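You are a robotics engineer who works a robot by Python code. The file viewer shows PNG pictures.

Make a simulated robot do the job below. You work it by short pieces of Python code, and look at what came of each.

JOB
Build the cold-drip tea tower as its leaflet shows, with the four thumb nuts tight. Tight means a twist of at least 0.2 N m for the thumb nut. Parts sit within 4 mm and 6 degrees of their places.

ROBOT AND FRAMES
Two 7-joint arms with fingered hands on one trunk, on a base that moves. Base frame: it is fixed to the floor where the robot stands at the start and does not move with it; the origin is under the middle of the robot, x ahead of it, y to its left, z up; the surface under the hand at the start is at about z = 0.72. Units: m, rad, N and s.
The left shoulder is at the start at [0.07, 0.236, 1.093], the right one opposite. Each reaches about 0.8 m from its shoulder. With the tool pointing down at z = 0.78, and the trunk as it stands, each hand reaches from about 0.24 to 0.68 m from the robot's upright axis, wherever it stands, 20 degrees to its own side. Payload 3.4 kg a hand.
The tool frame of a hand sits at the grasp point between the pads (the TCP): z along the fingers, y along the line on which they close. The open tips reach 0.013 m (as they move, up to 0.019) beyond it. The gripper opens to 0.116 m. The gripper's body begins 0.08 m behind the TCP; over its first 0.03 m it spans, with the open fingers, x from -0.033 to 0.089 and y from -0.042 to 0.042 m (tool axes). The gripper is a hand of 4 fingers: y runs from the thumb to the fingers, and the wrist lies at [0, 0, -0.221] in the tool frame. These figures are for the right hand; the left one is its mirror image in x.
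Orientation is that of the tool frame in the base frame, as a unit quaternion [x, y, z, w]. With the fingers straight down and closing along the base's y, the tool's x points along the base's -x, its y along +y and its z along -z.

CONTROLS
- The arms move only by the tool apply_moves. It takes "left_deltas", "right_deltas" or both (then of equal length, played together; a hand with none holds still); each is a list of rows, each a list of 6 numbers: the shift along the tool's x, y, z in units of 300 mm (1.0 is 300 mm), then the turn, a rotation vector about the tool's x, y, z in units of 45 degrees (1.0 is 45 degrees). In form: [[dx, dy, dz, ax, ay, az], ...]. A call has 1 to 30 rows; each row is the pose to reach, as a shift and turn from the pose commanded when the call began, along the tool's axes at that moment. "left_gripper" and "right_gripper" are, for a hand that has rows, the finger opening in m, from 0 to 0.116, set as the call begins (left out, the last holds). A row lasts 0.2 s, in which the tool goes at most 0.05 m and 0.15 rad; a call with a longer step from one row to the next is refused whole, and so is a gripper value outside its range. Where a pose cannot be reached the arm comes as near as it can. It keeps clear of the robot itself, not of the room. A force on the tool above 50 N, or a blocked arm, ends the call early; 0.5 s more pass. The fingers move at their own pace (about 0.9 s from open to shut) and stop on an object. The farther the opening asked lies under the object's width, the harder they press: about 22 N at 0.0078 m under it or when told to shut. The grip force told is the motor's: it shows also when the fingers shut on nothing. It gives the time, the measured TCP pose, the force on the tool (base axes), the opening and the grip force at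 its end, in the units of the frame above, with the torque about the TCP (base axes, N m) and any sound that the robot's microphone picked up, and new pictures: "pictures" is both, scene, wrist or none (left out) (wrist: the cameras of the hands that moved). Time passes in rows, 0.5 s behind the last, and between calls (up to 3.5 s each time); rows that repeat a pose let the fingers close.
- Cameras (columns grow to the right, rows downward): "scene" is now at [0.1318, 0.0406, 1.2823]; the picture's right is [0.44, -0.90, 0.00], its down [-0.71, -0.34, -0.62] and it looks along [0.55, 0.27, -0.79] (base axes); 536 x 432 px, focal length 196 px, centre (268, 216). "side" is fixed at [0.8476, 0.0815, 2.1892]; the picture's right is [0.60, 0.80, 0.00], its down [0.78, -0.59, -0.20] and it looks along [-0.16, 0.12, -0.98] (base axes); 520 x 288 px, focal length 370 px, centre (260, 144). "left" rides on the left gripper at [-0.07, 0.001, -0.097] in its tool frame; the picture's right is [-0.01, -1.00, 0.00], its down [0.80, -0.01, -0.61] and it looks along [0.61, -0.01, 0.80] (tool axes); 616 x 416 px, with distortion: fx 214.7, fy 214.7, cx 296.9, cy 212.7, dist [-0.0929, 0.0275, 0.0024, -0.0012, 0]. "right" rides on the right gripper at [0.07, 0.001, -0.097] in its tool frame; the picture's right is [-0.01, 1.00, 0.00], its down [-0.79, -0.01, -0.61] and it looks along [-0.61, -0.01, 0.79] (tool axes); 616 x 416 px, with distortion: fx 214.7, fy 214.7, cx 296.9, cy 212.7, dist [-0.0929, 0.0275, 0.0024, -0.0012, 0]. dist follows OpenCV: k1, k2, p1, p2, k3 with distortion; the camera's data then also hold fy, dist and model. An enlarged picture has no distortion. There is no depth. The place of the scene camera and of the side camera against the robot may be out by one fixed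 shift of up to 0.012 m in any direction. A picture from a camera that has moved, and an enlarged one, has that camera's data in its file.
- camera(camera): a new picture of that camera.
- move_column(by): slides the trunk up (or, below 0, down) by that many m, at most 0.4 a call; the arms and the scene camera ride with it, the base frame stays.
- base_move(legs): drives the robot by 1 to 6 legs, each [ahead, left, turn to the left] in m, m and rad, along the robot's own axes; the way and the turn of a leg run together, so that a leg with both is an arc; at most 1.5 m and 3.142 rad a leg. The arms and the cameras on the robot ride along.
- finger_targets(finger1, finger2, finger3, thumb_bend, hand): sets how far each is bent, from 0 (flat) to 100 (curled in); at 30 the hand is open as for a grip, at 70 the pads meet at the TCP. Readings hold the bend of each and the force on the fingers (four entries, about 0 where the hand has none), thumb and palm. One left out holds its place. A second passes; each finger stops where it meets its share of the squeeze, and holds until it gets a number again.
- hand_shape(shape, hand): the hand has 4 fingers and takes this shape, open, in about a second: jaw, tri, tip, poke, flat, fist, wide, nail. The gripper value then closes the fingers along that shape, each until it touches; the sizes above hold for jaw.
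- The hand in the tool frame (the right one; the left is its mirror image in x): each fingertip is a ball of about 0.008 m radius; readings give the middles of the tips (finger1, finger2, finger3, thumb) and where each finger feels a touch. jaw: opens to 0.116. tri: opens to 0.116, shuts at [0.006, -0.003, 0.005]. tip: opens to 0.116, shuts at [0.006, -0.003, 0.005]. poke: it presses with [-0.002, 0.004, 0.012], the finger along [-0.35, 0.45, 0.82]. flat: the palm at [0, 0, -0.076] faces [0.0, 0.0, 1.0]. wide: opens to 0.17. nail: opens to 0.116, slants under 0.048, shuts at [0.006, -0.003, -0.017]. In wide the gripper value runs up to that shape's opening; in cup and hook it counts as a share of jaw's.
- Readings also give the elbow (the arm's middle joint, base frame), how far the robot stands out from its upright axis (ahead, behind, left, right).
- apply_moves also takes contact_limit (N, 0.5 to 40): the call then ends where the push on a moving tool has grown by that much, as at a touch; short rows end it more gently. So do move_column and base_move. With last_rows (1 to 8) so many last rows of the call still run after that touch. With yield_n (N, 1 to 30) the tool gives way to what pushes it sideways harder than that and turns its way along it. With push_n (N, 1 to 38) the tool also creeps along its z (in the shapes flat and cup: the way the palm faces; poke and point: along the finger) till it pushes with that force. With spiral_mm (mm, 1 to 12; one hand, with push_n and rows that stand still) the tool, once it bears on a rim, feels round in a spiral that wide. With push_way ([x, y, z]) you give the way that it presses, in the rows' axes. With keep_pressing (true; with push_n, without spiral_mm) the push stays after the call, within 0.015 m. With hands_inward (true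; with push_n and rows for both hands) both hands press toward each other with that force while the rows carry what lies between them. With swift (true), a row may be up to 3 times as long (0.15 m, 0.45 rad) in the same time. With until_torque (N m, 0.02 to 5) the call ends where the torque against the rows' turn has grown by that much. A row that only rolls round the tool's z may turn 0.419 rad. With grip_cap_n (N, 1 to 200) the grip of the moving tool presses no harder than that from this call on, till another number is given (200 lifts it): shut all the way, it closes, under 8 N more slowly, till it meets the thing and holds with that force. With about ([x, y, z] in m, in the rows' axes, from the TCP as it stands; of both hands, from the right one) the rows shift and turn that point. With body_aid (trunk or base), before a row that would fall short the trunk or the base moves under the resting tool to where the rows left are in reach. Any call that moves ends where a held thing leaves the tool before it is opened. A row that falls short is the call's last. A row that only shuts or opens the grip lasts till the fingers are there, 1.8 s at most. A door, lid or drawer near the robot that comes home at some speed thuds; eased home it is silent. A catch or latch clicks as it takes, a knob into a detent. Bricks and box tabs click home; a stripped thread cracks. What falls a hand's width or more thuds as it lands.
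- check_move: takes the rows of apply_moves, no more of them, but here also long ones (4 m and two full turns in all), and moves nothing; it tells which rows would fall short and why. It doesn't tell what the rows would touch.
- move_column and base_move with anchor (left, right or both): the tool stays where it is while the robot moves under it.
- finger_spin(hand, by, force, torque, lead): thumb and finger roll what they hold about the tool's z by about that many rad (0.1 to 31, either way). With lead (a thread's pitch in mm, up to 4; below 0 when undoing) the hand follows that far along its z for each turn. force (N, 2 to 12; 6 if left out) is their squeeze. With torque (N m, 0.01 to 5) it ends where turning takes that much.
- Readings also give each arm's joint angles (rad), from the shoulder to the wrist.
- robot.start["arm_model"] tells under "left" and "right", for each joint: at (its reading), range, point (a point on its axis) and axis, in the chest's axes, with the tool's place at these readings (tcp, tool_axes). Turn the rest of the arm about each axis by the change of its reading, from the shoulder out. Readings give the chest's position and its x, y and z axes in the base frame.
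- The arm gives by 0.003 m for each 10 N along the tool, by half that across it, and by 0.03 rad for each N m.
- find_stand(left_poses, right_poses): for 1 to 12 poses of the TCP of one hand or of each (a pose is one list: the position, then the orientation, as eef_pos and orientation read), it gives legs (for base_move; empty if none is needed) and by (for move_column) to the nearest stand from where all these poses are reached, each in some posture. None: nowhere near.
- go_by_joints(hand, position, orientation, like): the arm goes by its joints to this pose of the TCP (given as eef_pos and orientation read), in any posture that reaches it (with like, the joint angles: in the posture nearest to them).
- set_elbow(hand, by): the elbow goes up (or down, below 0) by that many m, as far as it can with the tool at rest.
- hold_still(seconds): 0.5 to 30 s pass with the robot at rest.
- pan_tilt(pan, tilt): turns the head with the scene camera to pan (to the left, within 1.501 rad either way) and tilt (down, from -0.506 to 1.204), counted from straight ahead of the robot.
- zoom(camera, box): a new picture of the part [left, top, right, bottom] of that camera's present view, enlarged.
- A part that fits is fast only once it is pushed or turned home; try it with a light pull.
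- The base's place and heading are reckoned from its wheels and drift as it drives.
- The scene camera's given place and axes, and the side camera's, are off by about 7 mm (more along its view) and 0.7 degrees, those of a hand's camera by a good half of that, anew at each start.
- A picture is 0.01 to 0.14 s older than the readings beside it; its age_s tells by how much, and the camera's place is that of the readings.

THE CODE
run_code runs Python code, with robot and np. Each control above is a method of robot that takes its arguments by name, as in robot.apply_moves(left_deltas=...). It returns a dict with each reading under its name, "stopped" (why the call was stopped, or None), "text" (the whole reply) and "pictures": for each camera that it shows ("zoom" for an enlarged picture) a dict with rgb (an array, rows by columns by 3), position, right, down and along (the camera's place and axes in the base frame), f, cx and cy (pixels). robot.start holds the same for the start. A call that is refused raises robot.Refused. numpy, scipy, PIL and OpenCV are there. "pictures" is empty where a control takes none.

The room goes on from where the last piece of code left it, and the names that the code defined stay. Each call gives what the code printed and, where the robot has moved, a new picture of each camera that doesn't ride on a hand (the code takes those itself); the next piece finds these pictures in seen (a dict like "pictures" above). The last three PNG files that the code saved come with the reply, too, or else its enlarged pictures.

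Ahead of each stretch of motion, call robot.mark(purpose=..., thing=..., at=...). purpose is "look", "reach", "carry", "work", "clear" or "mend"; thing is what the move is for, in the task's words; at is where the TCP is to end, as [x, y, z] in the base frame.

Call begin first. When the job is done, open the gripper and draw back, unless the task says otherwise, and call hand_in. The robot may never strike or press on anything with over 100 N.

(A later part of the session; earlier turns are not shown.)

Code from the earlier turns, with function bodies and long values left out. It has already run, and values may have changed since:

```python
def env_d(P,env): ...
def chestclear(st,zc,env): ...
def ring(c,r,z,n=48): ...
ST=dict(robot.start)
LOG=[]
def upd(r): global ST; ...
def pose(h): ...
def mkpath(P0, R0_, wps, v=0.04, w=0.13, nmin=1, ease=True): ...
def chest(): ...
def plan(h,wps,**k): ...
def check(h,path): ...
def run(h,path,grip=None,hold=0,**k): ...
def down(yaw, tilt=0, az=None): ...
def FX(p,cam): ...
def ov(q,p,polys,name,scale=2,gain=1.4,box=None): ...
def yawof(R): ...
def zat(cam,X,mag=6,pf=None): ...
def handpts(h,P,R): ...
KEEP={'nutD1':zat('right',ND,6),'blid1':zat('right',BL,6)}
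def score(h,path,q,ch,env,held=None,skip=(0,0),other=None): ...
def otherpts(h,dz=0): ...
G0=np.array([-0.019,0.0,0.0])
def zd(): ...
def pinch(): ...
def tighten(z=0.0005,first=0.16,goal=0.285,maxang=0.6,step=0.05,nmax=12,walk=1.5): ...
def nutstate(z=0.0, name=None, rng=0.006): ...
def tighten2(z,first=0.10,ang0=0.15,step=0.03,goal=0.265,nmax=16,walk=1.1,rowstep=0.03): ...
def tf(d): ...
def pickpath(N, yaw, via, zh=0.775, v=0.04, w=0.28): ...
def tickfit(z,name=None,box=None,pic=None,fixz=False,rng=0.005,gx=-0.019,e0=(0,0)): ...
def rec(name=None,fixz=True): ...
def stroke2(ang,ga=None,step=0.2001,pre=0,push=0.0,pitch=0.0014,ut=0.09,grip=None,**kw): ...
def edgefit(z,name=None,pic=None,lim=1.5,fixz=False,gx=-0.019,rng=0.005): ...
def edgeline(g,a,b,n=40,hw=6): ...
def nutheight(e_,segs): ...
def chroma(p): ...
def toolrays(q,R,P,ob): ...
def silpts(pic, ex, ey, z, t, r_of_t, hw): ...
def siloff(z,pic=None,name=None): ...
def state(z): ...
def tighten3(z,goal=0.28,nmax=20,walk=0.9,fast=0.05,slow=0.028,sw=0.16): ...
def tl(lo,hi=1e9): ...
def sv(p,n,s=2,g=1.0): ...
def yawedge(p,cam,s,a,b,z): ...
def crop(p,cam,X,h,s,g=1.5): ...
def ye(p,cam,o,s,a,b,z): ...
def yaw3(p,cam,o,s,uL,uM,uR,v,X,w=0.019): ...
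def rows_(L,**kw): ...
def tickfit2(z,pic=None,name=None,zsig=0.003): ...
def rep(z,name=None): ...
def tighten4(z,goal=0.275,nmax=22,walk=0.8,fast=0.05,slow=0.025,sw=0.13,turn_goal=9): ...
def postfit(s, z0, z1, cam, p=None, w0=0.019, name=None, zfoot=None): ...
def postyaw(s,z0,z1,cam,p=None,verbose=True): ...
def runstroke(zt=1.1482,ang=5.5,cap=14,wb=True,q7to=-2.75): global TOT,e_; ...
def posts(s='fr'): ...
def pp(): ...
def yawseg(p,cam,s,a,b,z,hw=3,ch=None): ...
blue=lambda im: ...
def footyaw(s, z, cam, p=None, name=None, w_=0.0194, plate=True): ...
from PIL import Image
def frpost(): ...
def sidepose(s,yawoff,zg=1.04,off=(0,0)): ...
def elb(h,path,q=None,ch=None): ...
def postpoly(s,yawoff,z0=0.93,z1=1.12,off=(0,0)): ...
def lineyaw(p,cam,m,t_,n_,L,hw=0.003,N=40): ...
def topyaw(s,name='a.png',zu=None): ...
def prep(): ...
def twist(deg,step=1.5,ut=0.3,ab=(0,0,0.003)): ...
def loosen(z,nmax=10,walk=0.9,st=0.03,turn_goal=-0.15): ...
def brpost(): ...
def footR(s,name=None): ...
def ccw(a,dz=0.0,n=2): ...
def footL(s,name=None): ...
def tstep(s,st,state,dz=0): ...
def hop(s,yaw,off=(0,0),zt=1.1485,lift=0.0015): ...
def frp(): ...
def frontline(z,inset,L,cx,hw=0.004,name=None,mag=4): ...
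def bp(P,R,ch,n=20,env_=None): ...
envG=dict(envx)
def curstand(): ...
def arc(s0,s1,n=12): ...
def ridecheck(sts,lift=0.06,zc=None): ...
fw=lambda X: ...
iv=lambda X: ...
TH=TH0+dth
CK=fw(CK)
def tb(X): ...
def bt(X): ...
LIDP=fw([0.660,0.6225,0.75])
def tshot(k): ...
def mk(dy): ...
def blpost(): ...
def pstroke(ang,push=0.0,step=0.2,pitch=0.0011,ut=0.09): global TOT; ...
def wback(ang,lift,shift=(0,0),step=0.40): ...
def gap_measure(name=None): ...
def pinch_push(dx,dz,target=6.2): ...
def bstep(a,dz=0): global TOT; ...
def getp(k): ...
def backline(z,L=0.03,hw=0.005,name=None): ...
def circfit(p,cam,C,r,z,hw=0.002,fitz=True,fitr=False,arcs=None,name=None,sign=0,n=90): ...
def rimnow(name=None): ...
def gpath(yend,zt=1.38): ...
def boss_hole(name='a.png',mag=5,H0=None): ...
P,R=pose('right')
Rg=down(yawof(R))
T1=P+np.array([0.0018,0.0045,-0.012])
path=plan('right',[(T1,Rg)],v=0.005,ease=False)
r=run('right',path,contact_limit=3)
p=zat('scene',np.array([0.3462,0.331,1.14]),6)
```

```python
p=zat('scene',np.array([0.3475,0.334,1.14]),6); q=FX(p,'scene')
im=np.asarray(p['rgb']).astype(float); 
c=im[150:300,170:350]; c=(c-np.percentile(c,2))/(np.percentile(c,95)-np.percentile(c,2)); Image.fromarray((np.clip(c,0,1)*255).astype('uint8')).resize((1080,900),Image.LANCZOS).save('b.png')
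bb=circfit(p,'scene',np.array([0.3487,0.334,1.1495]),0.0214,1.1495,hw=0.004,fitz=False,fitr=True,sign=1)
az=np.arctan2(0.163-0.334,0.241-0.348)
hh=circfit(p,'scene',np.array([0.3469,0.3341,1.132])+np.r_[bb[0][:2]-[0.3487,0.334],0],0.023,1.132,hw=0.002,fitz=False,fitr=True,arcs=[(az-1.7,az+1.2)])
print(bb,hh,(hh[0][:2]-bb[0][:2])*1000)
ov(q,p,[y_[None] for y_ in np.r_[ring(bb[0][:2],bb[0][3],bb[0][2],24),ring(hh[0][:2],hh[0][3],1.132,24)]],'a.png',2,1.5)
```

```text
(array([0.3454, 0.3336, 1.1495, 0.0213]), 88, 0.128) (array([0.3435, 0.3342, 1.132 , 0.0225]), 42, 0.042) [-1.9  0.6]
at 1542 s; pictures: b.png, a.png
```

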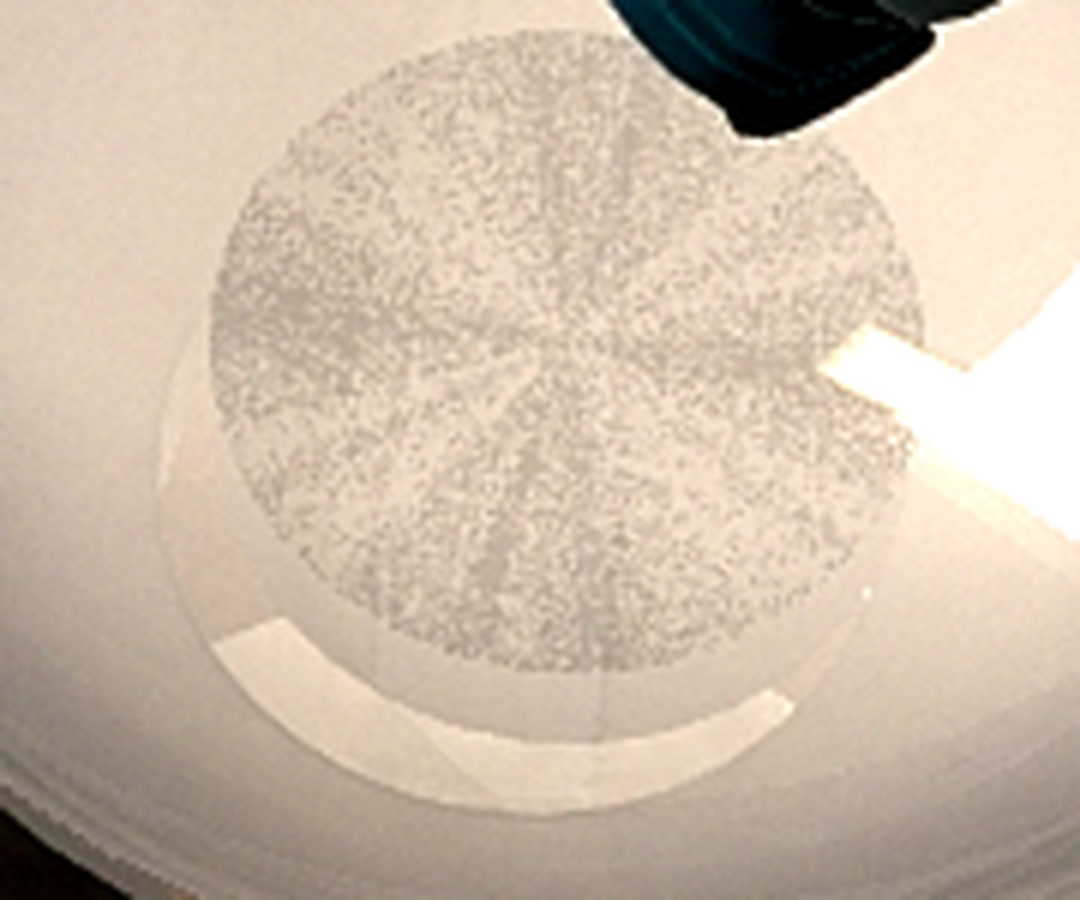

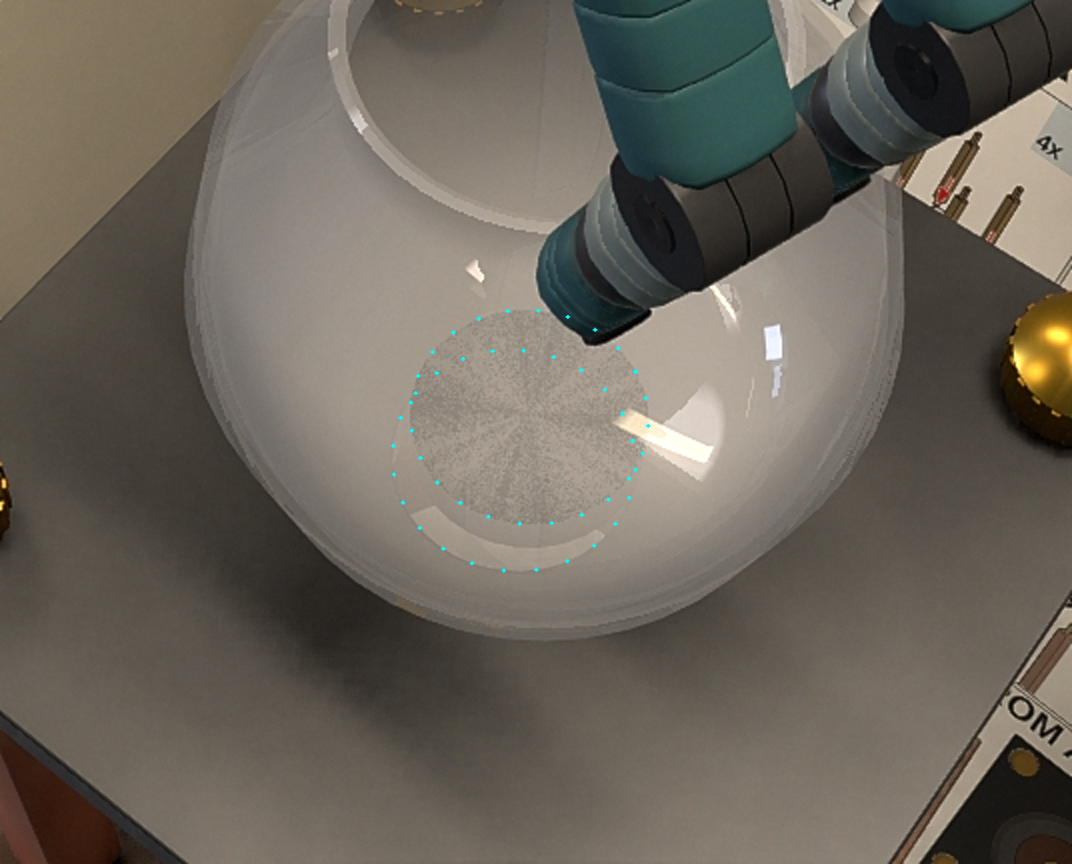

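```python
P,R=pose('right')
d=np.array([-0.0016,0.0002,0])
path=[(P+d+[0,0,-0.0015],R)]+[(P+d+[0,0,-z_],R) for z_ in np.arange(0.004,0.0215,0.0025)]
r=run('right',path,contact_limit=3.5)
print(r['stopped'],ST['right_eef_pos'],ST['right_wrist_force'],ST['right_ft_torque'],ST['right_finger forces'],r['text'][:300])
print(rimnow())
P,R=pose('right')
p=zat('right',np.r_[CK[:2],1.135],5); sv(p,'a.png',2,1.6)
p=zat('scene',np.array([0.3462,0.331,1.14]),6); sv(p,'b.png',2,1.4)
```

```text
stopped in row 8 (right hand): the force on the tool changed by as much as was asked; the commanded pose now lies on the row's line, as far along as the tool got [0.3446, 0.3348, 1.2499] [0.1, 0.0, -1.9] [0.08, 0.0, 0.0] [18.5, 18.5, 19.7, 0.0, 17.9, 0.0] clock: 1544.3
left_eef_pos: [0.0293, 0.4653, 1.1942]
left_orientation: [-0.438, 0.889, 0.058, 0.124]
left_wrist_force: [0.7, -0.2, -0.2]
left_ft_torque: [0.04, 0.0, 0.0]
left_finger_gap: 0.0142
left_grip_force: 0.0
left_shape: jaw
left_bend: [65.0, 65.0, 65.0, 65.0]
left_finger forces: [0.0, 0.0, 0.
(array([0.7, 0.6, 0.4]), 0.046)
at 1544 s; pictures: scene, side, a.png, b.png
```

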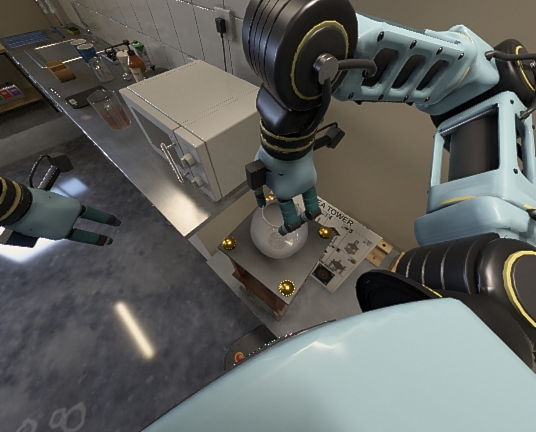

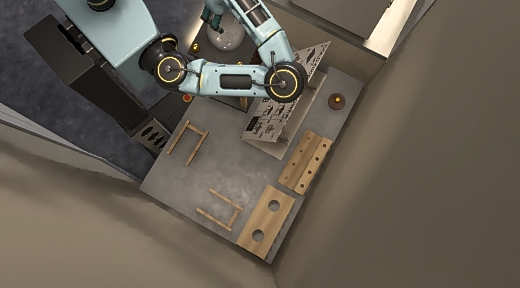

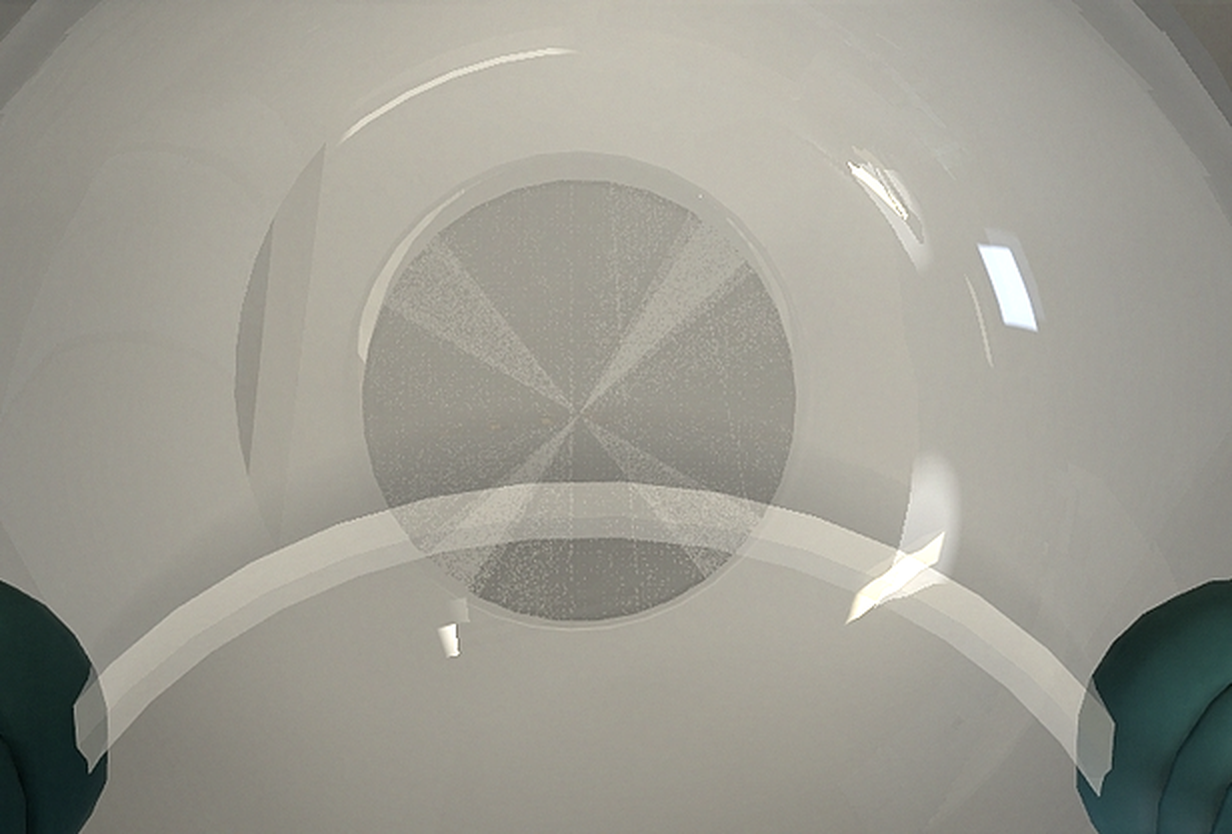

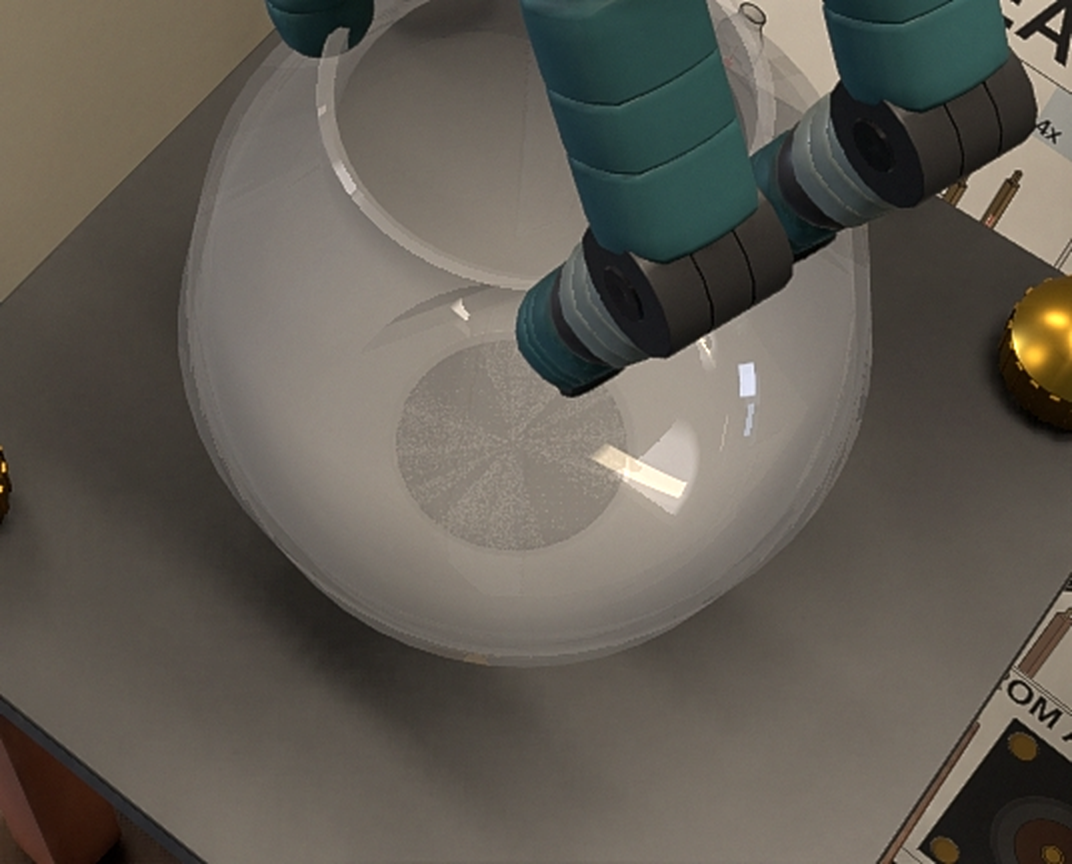

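```python
print(LIDP, tb(LIDP) , KEEP.keys() if isinstance(KEEP,dict) else len(KEEP))
p=zat('side',np.r_[LIDP[:2],0.74],6); sv(p,'a.png',2,1.5)
print(envG)
```

```text
[0.6642 0.615  0.75  ] [0.8594 0.2907 0.75  ] dict_keys(['nutD1', 'blid1', 'nutD2', 'blid2', 'glR', 'glS', 'glD', 'loc_rightfl', 'loc_rightbl', 'loc_scenefl', 'loc_scenebl', 'loc_scenefr', 'loc_scenebr', 'blstud', 'blstud2', 'glD2', 'glH', 'gl_above'])
{'backwall': ([1.225, 0.5, 1.5], [0.275, 1.5, 1.5], None), 'rightwall': ([0.0, -0.713, 1.5], [2.0, 0.28700000000000003, 1.5], None), 'counter': ([0.635, 0.97, 0.455], [0.31499999999999995, 0.53, 0.455], None), 'microwave': ([0.685, 0.74, 1.05], [0.195, 0.26, 0.14999999999999997], None), 'table': ([0.6275000000000001, 0.012499999999999983, 0.7075], [0.2965, 0.4115, 0.017500000000000016], None), 'leaflet': ([0.657, 0.178, 0.855], [0.003, 0.21, 0.149], array([[ 0.8628,  0.    ,  0.5055],
       [ 0.    ,  1.    ,  0.    ],
       [-0.5055,  0.    ,  0.8628]])), 'stand': ([0.8300000000000001, -0.2725, 0.752], [0.06, 0.1275, 0.03200000000000003], None), 'globe': ([0.8300000000000001, -0.329, 0.8400000000000001], [0.055999999999999994, 0.055999999999999994, 0.06], None), 'tower': ([0.456, 0.16, 0.8222499999999999], [0.093, 0.093, 0.10225000000000001], array([[ 0.9966, -0.0829,  0.    ],
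       [ 0.0829,  0.9966,  0.    ],
       [ 0.    ,  0.    ,  1.    ]])), 'post_fl': ([np.float64(0.3737622432171449), np.float64(0.22914749181962185), 0.9315], [np.float64(0.010000000000000009), np.float64(0.010000000000000009), 0.21150000000000002], None), 'post_bl': ([np.float64(0.5233095922968565), np.float64(0.24079182019144602), 0.9315], [np.float64(0.010000000000000009), np.float64(0.010000000000000009), 0.21150000000000002], None), 'post_fr': ([np.float64(0.38540657158896907), np.float64(0.07960014273991023), 0.9315], [np.float64(0.010000000000000009), np.float64(0.009999999999999995), 0.21150000000000002], None), 'post_br': ([np.float64(0.5349539206686806), np.float64(0.09124447111173437), 0.9315], [np.float64(0.010000000000000009), np.float64(0.009999999999999995), 0.21150000000000002], None), 'chamberT': ([0.456, 0.16, 0.9810000000000001], [0.03999999999999998, 0.04000000000000001, 0.061], None), 'kplate': ([np.float64(0.45435808194291283), np.float64(0.16019598146567812), 1.1235], [0.095, 0.095, 0.006], array([[ 0.997 , -0.0776,  0.    ],
       [ 0.0776,  0.997 ,  0.    ],
       [ 0.    ,  0.    ,  1.    ]])), 'cradle': ([0.42000000000000004, -0.15000000000000002, 0.729], [0.07999999999999999, 0.08, 0.009000000000000008], None), 'cradle2': ([0.6499999999999999, -0.32, 0.729], [0.08000000000000002, 0.06, 0.009000000000000008], None), 'nuts': ([0.454, 0.16, 1.145], [0.09, 0.09, 0.015], array([[ 0.997 , -0.0776,  0.    ],
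       [ 0.0776,  0.997 ,  0.    ],
       [ 0.    ,  0.    ,  1.    ]])), 'globeT': ([0.456, 0.16, 1.19], [0.057, 0.057, 0.06], None)}
at 1544 s; pictures: a.png
```

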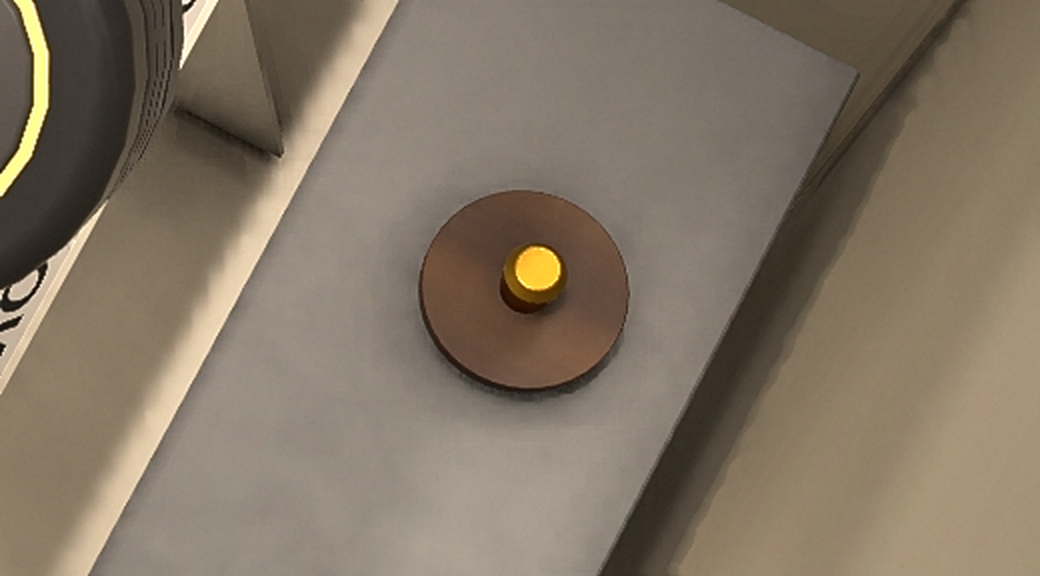

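```python
for k,n in (('blid1','a.png'),('blid2','b.png')):
    p=KEEP[k]; print(k,type(p), p.keys() if isinstance(p,dict) else len(p))
    p=p if isinstance(p,dict) else p[0]
    print(p['position'],p['along']); sv(p,n,1.6,1.5)
```

```text
blid1 <class 'dict'> dict_keys(['position', 'right', 'down', 'along', 'f', 'cx', 'cy', 'age_s', 'rgb'])
[0.7815 0.2739 1.0422] [-0.3068  0.7427 -0.5952]
blid2 <class 'dict'> dict_keys(['position', 'right', 'down', 'along', 'f', 'cx', 'cy', 'age_s', 'rgb'])
[0.7546 0.3306 1.0429] [-0.308   0.7386 -0.5997]
at 1544 s; pictures: a.png, b.png
```

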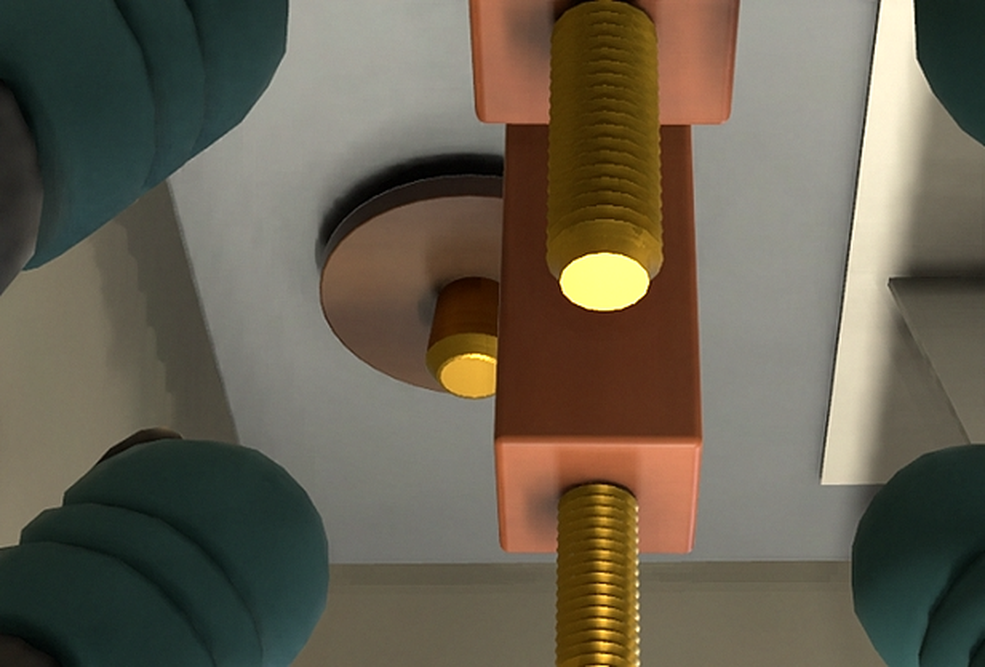

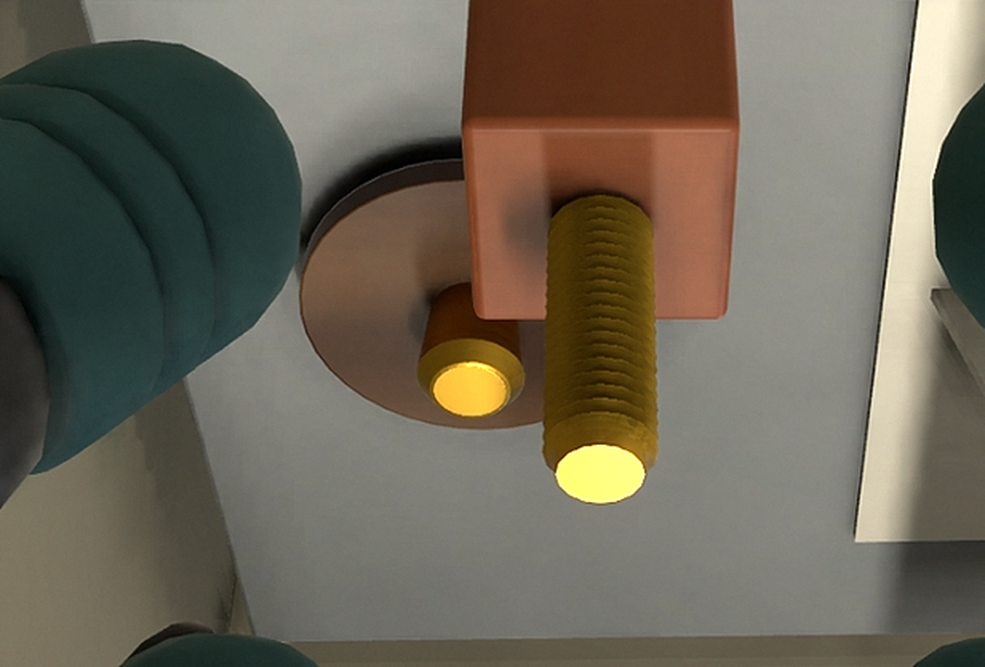

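```python
envG.pop('globe',None); env=envG
st=curstand(); print(st,TH)
LP=np.r_[LIDP[:2],0.748]
for zc in (1.12,1.15,1.18,1.21):
    ch=(np.r_[chest()[0][:2],zc],chest()[1])
    for yw in (1.2,1.5,1.8,2.1,2.4):
        R=down(yw); P=LP-R@G0
        s,q=bp(P,R,ch,n=36)
        Hh,hr=handpts('right',P,R); hd=(env_d(tb(Hh),{k:v for k,v in env.items() if k!='table'})-hr[:,None]).min()
        print(zc,yw,round(s,3),None if q is None else q.round(2),'hand',hd.round(3))
# find earlier nutD pick states
for i,s_ in enumerate(LOG):
    if s_['right_eef_pos'][2]<0.76 and s_['clock']>900: print(i,s_['clock'],tb(s_['right_eef_pos']).round(3),s_['chest position'][2],s_['right_joint angles'])
```

```text
[ 0.2138 -0.056   1.247 ] 0.414
1.12 1.2 0.028 [ 1.67  0.9  -2.39  0.96 -1.03  1.02  1.92] hand 0.045
1.12 1.5 0.031 [ 1.67  0.9  -2.4   0.95 -1.02  1.02  1.6 ] hand 0.037
1.12 1.8 0.033 [ 1.66  0.9  -2.41  0.93 -1.    1.02  1.27] hand 0.032
1.12 2.1 0.033 [ 1.64  0.89 -2.4   0.89 -0.98  1.03  0.94] hand 0.028
1.12 2.4 0.028 [ 1.62  0.87 -2.4   0.83 -0.95  1.04  0.61] hand 0.02
1.15 1.2 0.029 [ 1.55  0.86 -2.34  0.87 -1.01  0.98  1.88] hand 0.045
1.15 1.5 0.031 [ 1.54  0.86 -2.35  0.86 -1.    0.98  1.56] hand 0.037
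1.15 1.8 0.033 [ 1.53  0.86 -2.35  0.83 -0.98  0.99  1.23] hand 0.032
1.15 2.1 0.032 [ 1.43  0.89 -2.12  0.79 -1.13  1.05  0.94] hand 0.028
1.15 2.4 0.028 [ 1.42  0.86 -2.12  0.73 -1.1   1.07  0.6 ] hand 0.02
1.18 1.2 0.027 [ 1.42  0.81 -2.28  0.75 -0.97  0.96  1.83] hand 0.045
1.18 1.5 0.028 [ 1.34  0.85 -2.07  0.74 -1.14  1.01  1.54] hand 0.037
1.18 1.8 0.029 [ 1.33  0.84 -2.07  0.7  -1.12  1.02  1.21] hand 0.032
1.18 2.1 0.028 [ 1.24  0.84 -1.85  0.65 -1.27  1.08  0.9 ] hand 0.028
1.18 2.4 0.023 [ 1.23  0.8  -1.86  0.56 -1.23  1.09  0.55] hand 0.02
1.21 1.2 0.022 [ 1.22  0.75 -2.03  0.57 -1.09  0.99  1.78] hand 0.045
1.21 1.5 0.022 [ 1.22  0.75 -2.03  0.55 -1.07  1.    1.45] hand 0.037
1.21 1.8 0.02 [ 1.09  0.75 -1.62  0.5  -1.4   1.08  1.15] hand 0.032
1.21 2.1 0.013 [ 1.05  0.7  -1.44  0.39 -1.52  1.12  0.79] hand 0.028
1.21 2.4 -9 None hand 0.02
443 1371.7 [0.859 0.174 0.737] 1.2139 [1.026, 1.152, -1.695, 1.035, -1.428, 0.925, 1.319]
444 1372.5 [0.86  0.173 0.736] 1.2139 [1.025, 1.152, -1.696, 1.038, -1.431, 0.92, 1.326]
445 1373.5 [0.86  0.173 0.736] 1.2139 [1.025, 1.152, -1.696, 1.038, -1.431, 0.92, 1.325]
446 1374.5 [0.86  0.173 0.736] 1.2139 [1.025, 1.15, -1.696, 1.038, -1.431, 0.92, 1.325]
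at 1544 s; pictures: none, as the robot has not moved
```

```python
last=None
for i,s_ in enumerate(LOG):
    if 560<s_['clock']<1000 or i in range(440,450):
        key=(s_['right_shape'],round(s_['right_finger_gap'],2),tuple(int(f>3) for f in s_['right_finger forces']))
        if key!=last: print(i,s_['clock'],tb(s_['right_eef_pos']).round(3),s_['right_shape'],s_['right_finger_gap'],s_['right_finger forces'],s_['right_fingertips'] if sum(key[2])==2 else '')
        last=key
```

```text
137 561.2 [0.385 0.213 1.146] tip 0.0048 [0.0, 19.4, 19.9, 0.0, 0.0, 0.1] [[0.019, 0.0066, 0.0041], [-0.0189, 0.0171, 0.0046], [-0.0183, -0.0182, 0.0039], [0.0194, -0.0021, 0.0042]]
143 568.0 [0.382 0.211 1.145] tip 0.0392 [0.1, 0.1, 1.0, 0.1, 0.7, 0.1] 
146 574.8 [0.382 0.214 1.145] tip 0.0065 [0.0, 19.7, 20.0, 0.1, 0.0, 0.0] [[0.0188, 0.0051, 0.0037], [-0.019, 0.018, 0.0041], [-0.019, -0.0181, 0.0044], [0.0199, -0.0039, 0.0036]]
148 582.5 [0.378 0.21  1.146] tip 0.0398 [0.1, 0.0, 0.2, 0.0, 0.0, 0.1] 
151 588.8 [0.378 0.21  1.146] tip 0.008 [0.1, 19.0, 19.4, 0.0, 0.1, 0.0] [[0.0185, 0.0053, 0.0028], [-0.019, 0.0187, 0.0037], [-0.0187, -0.0168, 0.004], [0.0187, -0.0037, 0.0037]]
161 608.2 [0.372 0.211 1.146] tip 0.04 [0.0, 0.0, 0.5, 0.0, 0.1, 0.0] 
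163 610.1 [0.374 0.211 1.146] tip 0.0148 [0.0, 0.3, 2.2, 0.0, 0.0, 0.1] 
164 610.8 [0.374 0.211 1.145] tip 0.0055 [0.0, 3.3, 4.0, 0.0, 0.0, 0.0] [[0.0187, 0.0074, 0.0047], [-0.0196, 0.0202, 0.0043], [-0.019, -0.0191, 0.0036], [0.0192, -0.004, 0.0045]]
166 619.4 [0.361 0.213 1.147] tip 0.0001 [0.0, 0.0, 0.0, 0.0, 0.0, 0.1] 
167 621.5 [0.361 0.213 1.147] tip 0.0407 [0.0, 0.0, 0.0, 0.1, 0.0, 0.1] 
170 629.8 [0.376 0.211 1.146] tip 0.0079 [0.1, 19.1, 20.1, 0.0, 0.0, 0.1] [[0.0183, 0.0045, 0.0029], [-0.0194, 0.0187, 0.0039], [-0.0188, -0.0164, 0.0039], [0.0193, -0.0043, 0.0033]]
173 636.9 [0.371 0.211 1.147] tip 0.0393 [0.0, 0.0, 0.1, 0.1, 0.0, 0.0] 
176 648.9 [ 0.587 -0.091  0.735] tip 0.0076 [0.0, 11.7, 11.7, 0.0, 0.0, 0.0] [[0.019, 0.004, 0.0043], [-0.0189, 0.0178, 0.0037], [-0.0193, -0.0189, 0.0046], [0.0189, -0.0061, 0.0042]]
181 695.2 [0.522 0.106 1.149] tip 0.0395 [0.0, 0.0, 0.0, 0.0, 0.0, 0.0] 
182 707.3 [0.518 0.091 1.147] tip 0.0054 [0.0, 12.8, 11.3, 0.1, 0.1, 0.0] [[0.0189, 0.0073, 0.0038], [-0.0191, 0.0166, 0.0041], [-0.0191, -0.0183, 0.0045], [0.0186, -0.004, 0.0034]]
183 711.9 [0.523 0.105 1.148] tip 0.0406 [0.0, 0.0, 0.0, 0.0, 0.1, 0.0] 
184 714.9 [0.523 0.105 1.148] tip 0.0051 [0.0, 11.4, 11.4, 0.0, 0.1, 0.0] [[0.0191, 0.0064, 0.0038], [-0.019, 0.0198, 0.0049], [-0.0185, -0.0163, 0.004], [0.0193, -0.0042, 0.0038]]
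186 725.9 [0.521 0.106 1.149] tip 0.0404 [0.0, 0.0, 0.1, 0.1, 0.1, 0.1] 
187 731.0 [0.521 0.105 1.148] tip 0.0049 [0.1, 18.9, 18.8, 0.1, 0.1, 0.0] [[0.019, 0.006, 0.0045], [-0.0184, 0.0188, 0.0039], [-0.0185, -0.0183, 0.0039], [0.019, -0.0022, 0.0042]]
190 745.4 [0.522 0.106 1.149] tip 0.0401 [0.1, 0.0, 0.0, 0.0, 0.0, 0.0] 
191 747.9 [0.522 0.106 1.148] tip 0.0053 [0.0, 19.5, 19.2, 0.0, 0.0, 0.1] [[0.0187, 0.0061, 0.0046], [-0.0185, 0.0179, 0.0039], [-0.0189, -0.0189, 0.0039], [0.0188, -0.0046, 0.0027]]
203 767.4 [0.536 0.075 1.148] tip 0.0403 [0.0, 0.0, 0.0, 0.0, 0.0, 0.0] 
205 770.3 [0.538 0.075 1.153] tip 0.0234 [0.0, 0.5, 0.7, 0.1, 0.0, 0.1] 
207 773.5 [0.536 0.075 1.155] tip 0.02 [0.1, 2.3, 3.5, 0.1, 0.0, 0.0] 
208 775.9 [0.536 0.075 1.153] tip 0.0051 [0.0, 10.5, 10.2, 0.0, 0.0, 0.0] [[0.0194, 0.0071, 0.0035], [-0.0191, 0.0175, 0.0037], [-0.0186, -0.0198, 0.005], [0.0195, -0.0039, 0.0036]]
210 779.4 [0.536 0.074 1.146] tip 0.0361 [0.0, 0.0, 0.1, 0.1, 0.0, 0.1] 
213 787.3 [0.535 0.075 1.146] tip 0.0067 [0.0, 18.2, 18.6, 0.0, 0.0, 0.0] [[0.0185, 0.005, 0.004], [-0.019, 0.0183, 0.004], [-0.0187, -0.0181, 0.0042], [0.019, -0.0047, 0.0022]]
222 803.3 [0.531 0.077 1.148] tip 0.0386 [0.0, 0.1, 0.1, 0.1, 0.0, 0.1] 
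225 810.0 [0.54  0.075 1.146] tip 0.0066 [0.0, 19.9, 20.3, 0.0, 0.0, 0.0] [[0.0192, 0.0056, 0.0034], [-0.0195, 0.0193, 0.0039], [-0.02, -0.0169, 0.0039], [0.0192, -0.0039, 0.0022]]
241 838.5 [0.532 0.074 1.148] tip 0.0403 [0.0, 0.1, 0.0, 0.0, 0.0, 0.0] 
242 839.9 [0.533 0.077 1.147] tip 0.0124 [0.2, 0.2, 0.1, 0.0, 0.0, 0.1] 
243 841.5 [0.534 0.077 1.148] tip 0.0049 [0.0, 8.5, 8.4, 0.0, 0.0, 0.1] [[0.0195, 0.0066, 0.0044], [-0.019, 0.0184, 0.0051], [-0.0189, -0.0183, 0.0041], [0.0192, -0.0053, 0.0034]]
244 843.2 [0.532 0.077 1.148] tip 0.0337 [0.1, 0.1, 0.1, 0.0, 0.0, 0.1] 
245 848.3 [0.532 0.077 1.147] tip 0.0066 [0.0, 12.7, 12.3, 0.0, 0.0, 0.0] [[0.0188, 0.0058, 0.0037], [-0.0193, 0.0179, 0.0036], [-0.0186, -0.0185, 0.0043], [0.0192, -0.0051, 0.0027]]
250 862.8 [0.532 0.076 1.147] tip 0.033 [0.0, 0.0, 0.0, 0.1, 0.1, 0.1] 
251 868.0 [0.532 0.075 1.147] tip 0.0054 [0.0, 18.7, 18.4, 0.1, 0.1, 0.0] [[0.0188, 0.0062, 0.0036], [-0.0183, 0.0189, 0.0039], [-0.0189, -0.0173, 0.004], [0.0188, -0.0039, 0.0027]]
256 872.6 [0.529 0.077 1.148] tip 0.0341 [0.1, 0.1, 0.0, 0.0, 0.1, 0.0] 
257 875.0 [0.529 0.076 1.148] tip 0.0058 [0.1, 19.5, 19.4, 0.0, 0.0, 0.0] [[0.0191, 0.0048, 0.0037], [-0.0193, 0.0172, 0.0045], [-0.0192, -0.0162, 0.0037], [0.0191, -0.0038, 0.003]]
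262 879.0 [0.53  0.077 1.151] tip 0.0396 [0.0, 0.0, 0.1, 0.0, 0.1, 0.0] 
265 890.5 [ 0.432 -0.02   0.734] tip 0.0046 [0.1, 12.7, 12.7, 0.1, 0.0, 0.0] [[0.0192, 0.0066, 0.0046], [-0.019, 0.0193, 0.0041], [-0.0194, -0.0176, 0.0042], [0.0185, -0.0047, 0.0034]]
270 912.3 [0.371 0.084 1.15 ] tip 0.0402 [0.0, 0.0, 0.1, 0.0, 0.0, 0.0] 
271 917.4 [0.371 0.085 1.149] tip 0.0055 [0.0, 11.9, 11.9, 0.0, 0.1, 0.1] [[0.0187, 0.0074, 0.0039], [-0.0192, 0.0177, 0.0039], [-0.0199, -0.0186, 0.0042], [0.0183, -0.003, 0.0042]]
273 928.2 [0.371 0.084 1.15 ] tip 0.0402 [0.1, 0.0, 0.0, 0.1, 0.1, 0.0] 
274 933.3 [0.372 0.084 1.15 ] tip 0.0077 [0.0, 11.8, 11.6, 0.0, 0.0, 0.0] [[0.019, 0.0044, 0.003], [-0.0186, 0.0187, 0.0041], [-0.0192, -0.0189, 0.0047], [0.019, -0.0046, 0.0025]]
276 946.8 [0.373 0.085 1.148] tip 0.0403 [0.1, 0.0, 0.0, 0.0, 0.0, 0.1] 
277 949.1 [0.371 0.084 1.149] tip 0.0045 [0.1, 12.7, 12.6, 0.0, 0.0, 0.0] [[0.0193, 0.0076, 0.004], [-0.0191, 0.0183, 0.0038], [-0.0174, -0.0185, 0.0039], [0.0188, -0.0044, 0.0036]]
279 959.9 [0.373 0.083 1.146] tip 0.0405 [0.0, 0.0, 0.0, 0.0, 0.1, 0.0] 
280 962.9 [0.373 0.083 1.146] tip 0.0044 [0.0, 18.5, 18.7, 0.0, 0.0, 0.1] [[0.0196, 0.0072, 0.0036], [-0.0197, 0.0179, 0.0042], [-0.019, -0.0182, 0.0046], [0.0187, -0.0029, 0.0043]]
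290 979.6 [0.406 0.092 1.147] tip 0.0066 [0.1, 20.5, 20.8, 0.0, 0.0, 0.0] [[0.0194, 0.0077, 0.0038], [-0.0197, 0.0179, 0.0042], [-0.0195, -0.0169, 0.0043], [0.018, 0.0055, -0.002]]
291 982.5 [0.41  0.074 1.148] tip 0.036 [0.1, 0.0, 0.1, 0.0, 0.0, 0.1] 
293 988.8 [0.408 0.075 1.15 ] tip 0.0064 [0.0, 18.3, 18.4, 0.0, 0.1, 0.0] [[0.0185, 0.0065, 0.0037], [-0.0183, 0.0176, 0.0042], [-0.0183, -0.0174, 0.0045], [0.0194, -0.0041, 0.0029]]
440 1363.7 [0.431 0.309 1.211] tip 0.0402 [0.0, 0.0, 0.1, 0.0, 0.1, 0.0] 
444 1372.5 [0.86  0.173 0.736] tip 0.0258 [0.1, 0.1, 0.3, 0.1, 0.0, 0.1] 
445 1373.5 [0.86  0.173 0.736] tip 0.0089 [0.0, 0.1, 0.2, 0.0, 0.0, 0.0] 
446 1374.5 [0.86  0.173 0.736] tip 0.0064 [0.1, 12.6, 12.6, 0.0, 0.1, 0.1] [[0.0197, 0.0054, 0.0043], [-0.0187, 0.0179, 0.0039], [-0.0194, -0.0184, 0.0043], [0.0179, -0.0042, 0.0042]]
at 1544 s; pictures: none, as the robot has not moved
```

```python
last=None
for i,s_ in enumerate(LOG):
    if 150<s_['clock']<520:
        key=(s_['right_shape'],tuple(int(f>3) for f in s_['right_finger forces']))
        if key!=last and sum(key[1])>0: print(i,s_['clock'],tb(s_['right_eef_pos']).round(3),s_['right_shape'],s_['right_finger_gap'],s_['right_finger forces'],s_['right_fingertips'] if sum(key[1])==2 else '')
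        last=key
```

```text
49 163.8 [ 0.605 -0.32   0.83 ] tip 0.0233 [0.1, 18.8, 19.0, 0.0, 0.1, 0.1] [[0.0196, 0.0033, 0.0048], [-0.0186, 0.041, 0.0049], [-0.0192, -0.0436, 0.0048], [0.0189, -0.0062, 0.003]]
57 237.7 [ 0.84  -0.202  0.864] tip 0.059 [12.2, 12.0, 11.8, 0.0, 11.9, 0.0] 
74 277.6 [ 0.717 -0.112  0.745] tip 0.0055 [15.6, 11.1, 13.1, 0.1, 10.0, 0.0] 
80 295.7 [ 0.831 -0.098  0.907] tip 0.0026 [0.2, 18.1, 18.1, 0.1, 0.0, 0.0] [[0.0195, 0.0071, 0.0046], [-0.0197, 0.0159, 0.0041], [-0.0182, -0.0145, 0.0039], [0.0175, -0.0028, 0.0035]]
86 314.4 [ 0.829 -0.034  0.909] tip 0.0044 [0.0, 19.4, 19.5, 0.0, 0.1, 0.0] [[0.0185, 0.0064, 0.0034], [-0.0194, 0.0135, 0.0035], [-0.0189, -0.0156, 0.0038], [0.019, -0.0037, 0.0034]]
91 331.0 [0.831 0.03  0.909] tip 0.0024 [0.1, 9.1, 9.1, 0.1, 0.1, 0.0] [[0.0192, 0.0074, 0.0042], [-0.0179, 0.0168, 0.0039], [-0.019, -0.0141, 0.0037], [0.019, -0.0042, 0.0035]]
97 348.4 [0.832 0.089 0.907] tip 0.0051 [0.0, 16.6, 16.7, 0.2, 0.0, 0.1] [[0.0191, 0.0062, 0.0035], [-0.0193, 0.0147, 0.0044], [-0.0182, -0.015, 0.0039], [0.018, -0.0039, 0.0032]]
104 371.4 [ 0.472 -0.16   0.757] tip 0.019 [0.1, 19.1, 19.0, 0.0, 0.0, 0.0] [[0.0192, 0.0066, 0.0046], [-0.019, 0.0427, 0.0051], [-0.0191, -0.0393, 0.0047], [0.0187, -0.0031, 0.0031]]
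118 463.0 [ 0.596 -0.14   0.735] tip 0.0058 [0.0, 11.3, 11.3, 0.0, 0.0, 0.0] [[0.0195, 0.0068, 0.0036], [-0.0187, 0.0156, 0.0047], [-0.019, -0.0208, 0.0034], [0.0188, -0.0028, 0.004]]
125 497.1 [0.384 0.212 1.148] tip 0.0049 [0.0, 12.1, 11.9, 0.0, 0.0, 0.1] [[0.0183, 0.0073, 0.0037], [-0.0195, 0.019, 0.004], [-0.0195, -0.0171, 0.0042], [0.0181, -0.0034, 0.0047]]
128 515.9 [0.359 0.216 1.15 ] tip 0.0068 [0.0, 12.3, 12.7, 0.1, 0.1, 0.0] [[0.0191, 0.0055, 0.004], [-0.0193, 0.0185, 0.0046], [-0.0191, -0.0177, 0.0045], [0.0194, -0.005, 0.0029]]
at 1544 s; pictures: none, as the robot has not moved
```

```python
P,R=pose('right'); q0=np.array(ST['right_joint angles']); ch0=chest(); print(q0,ch0[0])
def lidplan(yw,zc,mid1,mid2,hz=0.075):
    Rl=down(yw); Pl=LP-Rl@G0; dz=ch0[0][2]-zc; y0=yawof(R)%(2*np.pi)
    wps=[(P+[0,0,0.04],down(y0)),(bt(mid1),down(y0+(yw-y0)*0.35)),(bt(mid2),down(y0+(yw-y0)*0.8)),(Pl+[0,0,dz+hz],Rl)]
    pa=mkpath(P,R,wps,v=0.04,w=0.13)
    sA,qA=score('right',pa,q0,ch0,env,skip=(3,0))
    out=[sA]
    for zc_ in np.linspace(ch0[0][2],zc,5)[1:]:
        ch=(np.r_[ch0[0][:2],zc_],ch0[1]); s_,_=score('right',[(Pl+[0,0,zc_-zc+hz],Rl)],qA,ch,env); 
    out.append(s_)
    pc_=mkpath(Pl+[0,0,hz],Rl,[(Pl,Rl)],v=0.02)
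    sC,qC=score('right',pc_,qA,ch,{k:v for k,v in env.items() if k!='table'}); out.append(sC)
    return pa,out,qA,qC
for yw in (1.5,1.8):
  for zc in (1.15,1.18):
    pa,out,qA,qC=lidplan(yw,zc,[0.60,0.21,1.29],[0.80,0.26,1.17]); print(yw,zc,len(pa),out,qA.round(2),qC.round(2))
```

```text
[ 1.841  0.974 -1.265  2.391 -1.07   1.81   1.433] [0.214  0.0373 1.3332]
1.5 1.15 19 [{'arm': 0.044, 'hand': 0.037, 'mar': 0.008, 'self': 0.089, 'err': 0.0}, {'arm': 0.044, 'hand': 0.037, 'mar': 0.678, 'self': 0.158, 'err': 0.0}, {'arm': 0.019, 'hand': 0.037, 'mar': 0.699, 'self': 0.147, 'err': 0.0}] [ 1.36  1.08 -1.6   1.05 -1.55  1.33  1.71] [ 1.21  0.96 -1.62  0.86 -1.5   1.17  1.63]
1.5 1.18 19 [{'arm': 0.044, 'hand': 0.037, 'mar': 0.007, 'self': 0.089, 'err': 0.0}, {'arm': 0.044, 'hand': 0.037, 'mar': 0.743, 'self': 0.155, 'err': 0.0}, {'arm': 0.022, 'hand': 0.037, 'mar': 0.705, 'self': 0.14, 'err': 0.0}] [ 1.3   1.04 -1.62  0.99 -1.53  1.26  1.69] [ 1.15  0.88 -1.62  0.74 -1.47  1.12  1.58]
1.8 1.15 18 [{'arm': 0.039, 'hand': 0.032, 'mar': 0.004, 'self': 0.089, 'err': 0.0}, {'arm': 0.039, 'hand': 0.032, 'mar': 0.673, 'self': 0.157, 'err': 0.0}, {'arm': 0.019, 'hand': 0.032, 'mar': 0.694, 'self': 0.147, 'err': 0.0}] [ 1.35  1.07 -1.59  1.03 -1.55  1.33  1.39] [ 1.2   0.95 -1.6   0.83 -1.51  1.18  1.31]
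1.8 1.18 19 [{'arm': 0.039, 'hand': 0.032, 'mar': 0.003, 'self': 0.089, 'err': 0.0}, {'arm': 0.039, 'hand': 0.032, 'mar': 0.738, 'self': 0.154, 'err': 0.0}, {'arm': 0.023, 'hand': 0.032, 'mar': 0.67, 'self': 0.139, 'err': 0.0}] [ 1.29  1.03 -1.6   0.97 -1.54  1.27  1.36] [ 1.14  0.87 -1.59  0.7  -1.48  1.13  1.25]
at 1544 s; pictures: none, as the robot has not moved
```

```python
pa,out,qA,qC=lidplan(1.6,1.17,[0.60,0.21,1.29],[0.80,0.26,1.17]); print(out)
elb('right',pa)
print(check('right',pa))
print([ (j['range']) for j in robot.start['arm_model']['right']['joints']] if 'joints' in robot.start['arm_model']['right'] else robot.start['arm_model']['right'].keys())
Lp,Lr=otherpts('left',-0.163); print('left',(env_d(tb(Lp),env)-Lr[:,None]).min(), chestclear(st,1.17,env))
```

```text
[{'arm': 0.043, 'hand': 0.035, 'mar': 0.006, 'self': 0.089, 'err': 0.0}, {'arm': 0.043, 'hand': 0.035, 'mar': 0.72, 'self': 0.156, 'err': 0.0}, {'arm': 0.022, 'hand': 0.035, 'mar': 0.741, 'self': 0.143, 'err': 0.0}]
[0.454 0.163 1.273] [ 1.88  0.95 -1.23  2.34 -1.01  1.85  1.43] E [0.71 0.03 1.4 ] clr 0.126 globeT
[0.458 0.164 1.29 ] [ 1.92  0.95 -1.22  2.3  -0.98  1.88  1.48] E [0.71 0.03 1.4 ] clr 0.128 globeT
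[0.479 0.171 1.29 ] [ 1.91  1.01 -1.24  2.27 -1.01  1.9   1.51] E [0.71 0.01 1.4 ] clr 0.128 globeT
[0.514 0.183 1.29 ] [ 1.9   1.08 -1.26  2.22 -1.06  1.94  1.5 ] E [ 0.72 -0.    1.39] clr 0.128 globeT
[0.55  0.195 1.29 ] [ 1.88  1.15 -1.28  2.14 -1.13  1.97  1.46] E [ 0.73 -0.02  1.38] clr 0.128 globeT
[0.586 0.206 1.29 ] [ 1.87  1.19 -1.3   2.05 -1.19  1.99  1.44] E [ 0.73 -0.03  1.38] clr 0.128 globeT
[0.619 0.215 1.288] [ 1.86  1.21 -1.32  1.97 -1.25  2.    1.44] E [ 0.73 -0.03  1.37] clr 0.128 globeT
[0.655 0.225 1.279] [ 1.84  1.24 -1.35  1.88 -1.33  1.99  1.42] E [ 0.73 -0.04  1.37] clr 0.128 globeT
[0.689 0.233 1.263] [ 1.81  1.26 -1.38  1.79 -1.4   1.96  1.41] E [ 0.73 -0.04  1.36] clr 0.128 globeT
[0.721 0.241 1.244] [ 1.78  1.26 -1.41  1.7  -1.46  1.92  1.4 ] E [ 0.73 -0.04  1.36] clr 0.128 globeT
[0.751 0.248 1.222] [ 1.74  1.26 -1.44  1.61 -1.51  1.86  1.41] E [ 0.73 -0.04  1.36] clr 0.128 globeT
[0.779 0.255 1.197] [ 1.7   1.25 -1.47  1.51 -1.54  1.79  1.43] E [ 0.73 -0.04  1.35] clr 0.116 backwall
[0.8   0.26  1.171] [ 1.65  1.24 -1.49  1.43 -1.57  1.73  1.48] E [ 0.73 -0.03  1.34] clr 0.095 backwall
[0.817 0.264 1.137] [ 1.59  1.21 -1.52  1.35 -1.58  1.64  1.5 ] E [ 0.73 -0.03  1.34] clr 0.078 backwall
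[0.831 0.268 1.102] [ 1.53  1.19 -1.55  1.27 -1.58  1.55  1.52] E [ 0.73 -0.02  1.33] clr 0.064 backwall
[0.842 0.271 1.065] [ 1.47  1.15 -1.57  1.18 -1.57  1.47  1.54] E [ 0.73 -0.01  1.32] clr 0.053 backwall
[0.849 0.272 1.028] [ 1.4   1.11 -1.59  1.1  -1.56  1.38  1.56] E [ 0.73 -0.    1.31] clr 0.046 backwall
[0.852 0.273 1.   ] [ 1.34  1.07 -1.6   1.04 -1.55  1.32  1.58] E [0.72 0.01 1.3 ] clr 0.043 backwall
[0.852 0.273 0.986] [ 1.32  1.05 -1.61  1.01 -1.54  1.29  1.59] E [0.72 0.01 1.29] clr 0.043 backwall
every row is in reach
dict_keys(['at', 'range', 'point', 'axis', 'slides', 'tcp', 'tool_axes'])
left 0.13644108684722495 0.03957772482229012
at 1544 s; pictures: scene, side
```

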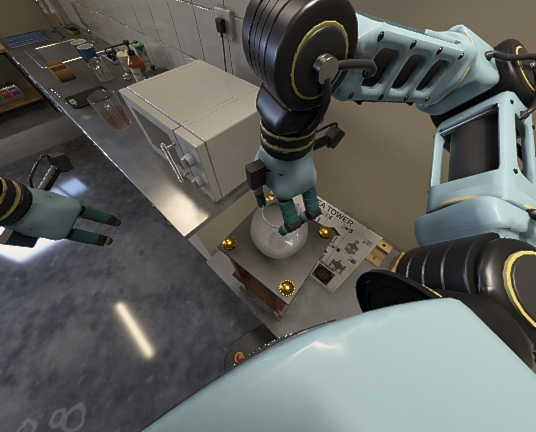

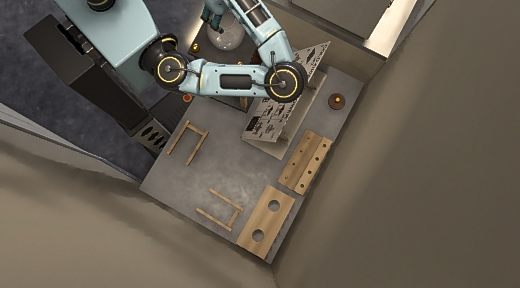

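```python
robot.mark(purpose='clear',thing='globe',at=[float(v) for v in P+[0,0,0.04]])
r=upd(robot.hand_shape(shape='tip',hand='right'))
print(r['stopped'],ST['right_eef_pos'],ST['right_wrist_force'],ST['right_finger_gap'],ST['right_finger forces'],[l for l in r['text'].split('\n') if 'sound' in l.lower()])
print(rimnow('a.png'))
p=zat('right',np.r_[CK[:2],1.135],5); sv(p,'b.png',2,1.6)
```

```text
None [0.345, 0.3352, 1.2493] [0.0, 0.3, 0.7] 0.1148 [0.0, 0.0, 0.0, 0.0, 0.1, 0.0] []
(array([ 0.9,  2. , -0.2]), 0.043)
at 1545 s; pictures: scene, side, a.png, b.png
```

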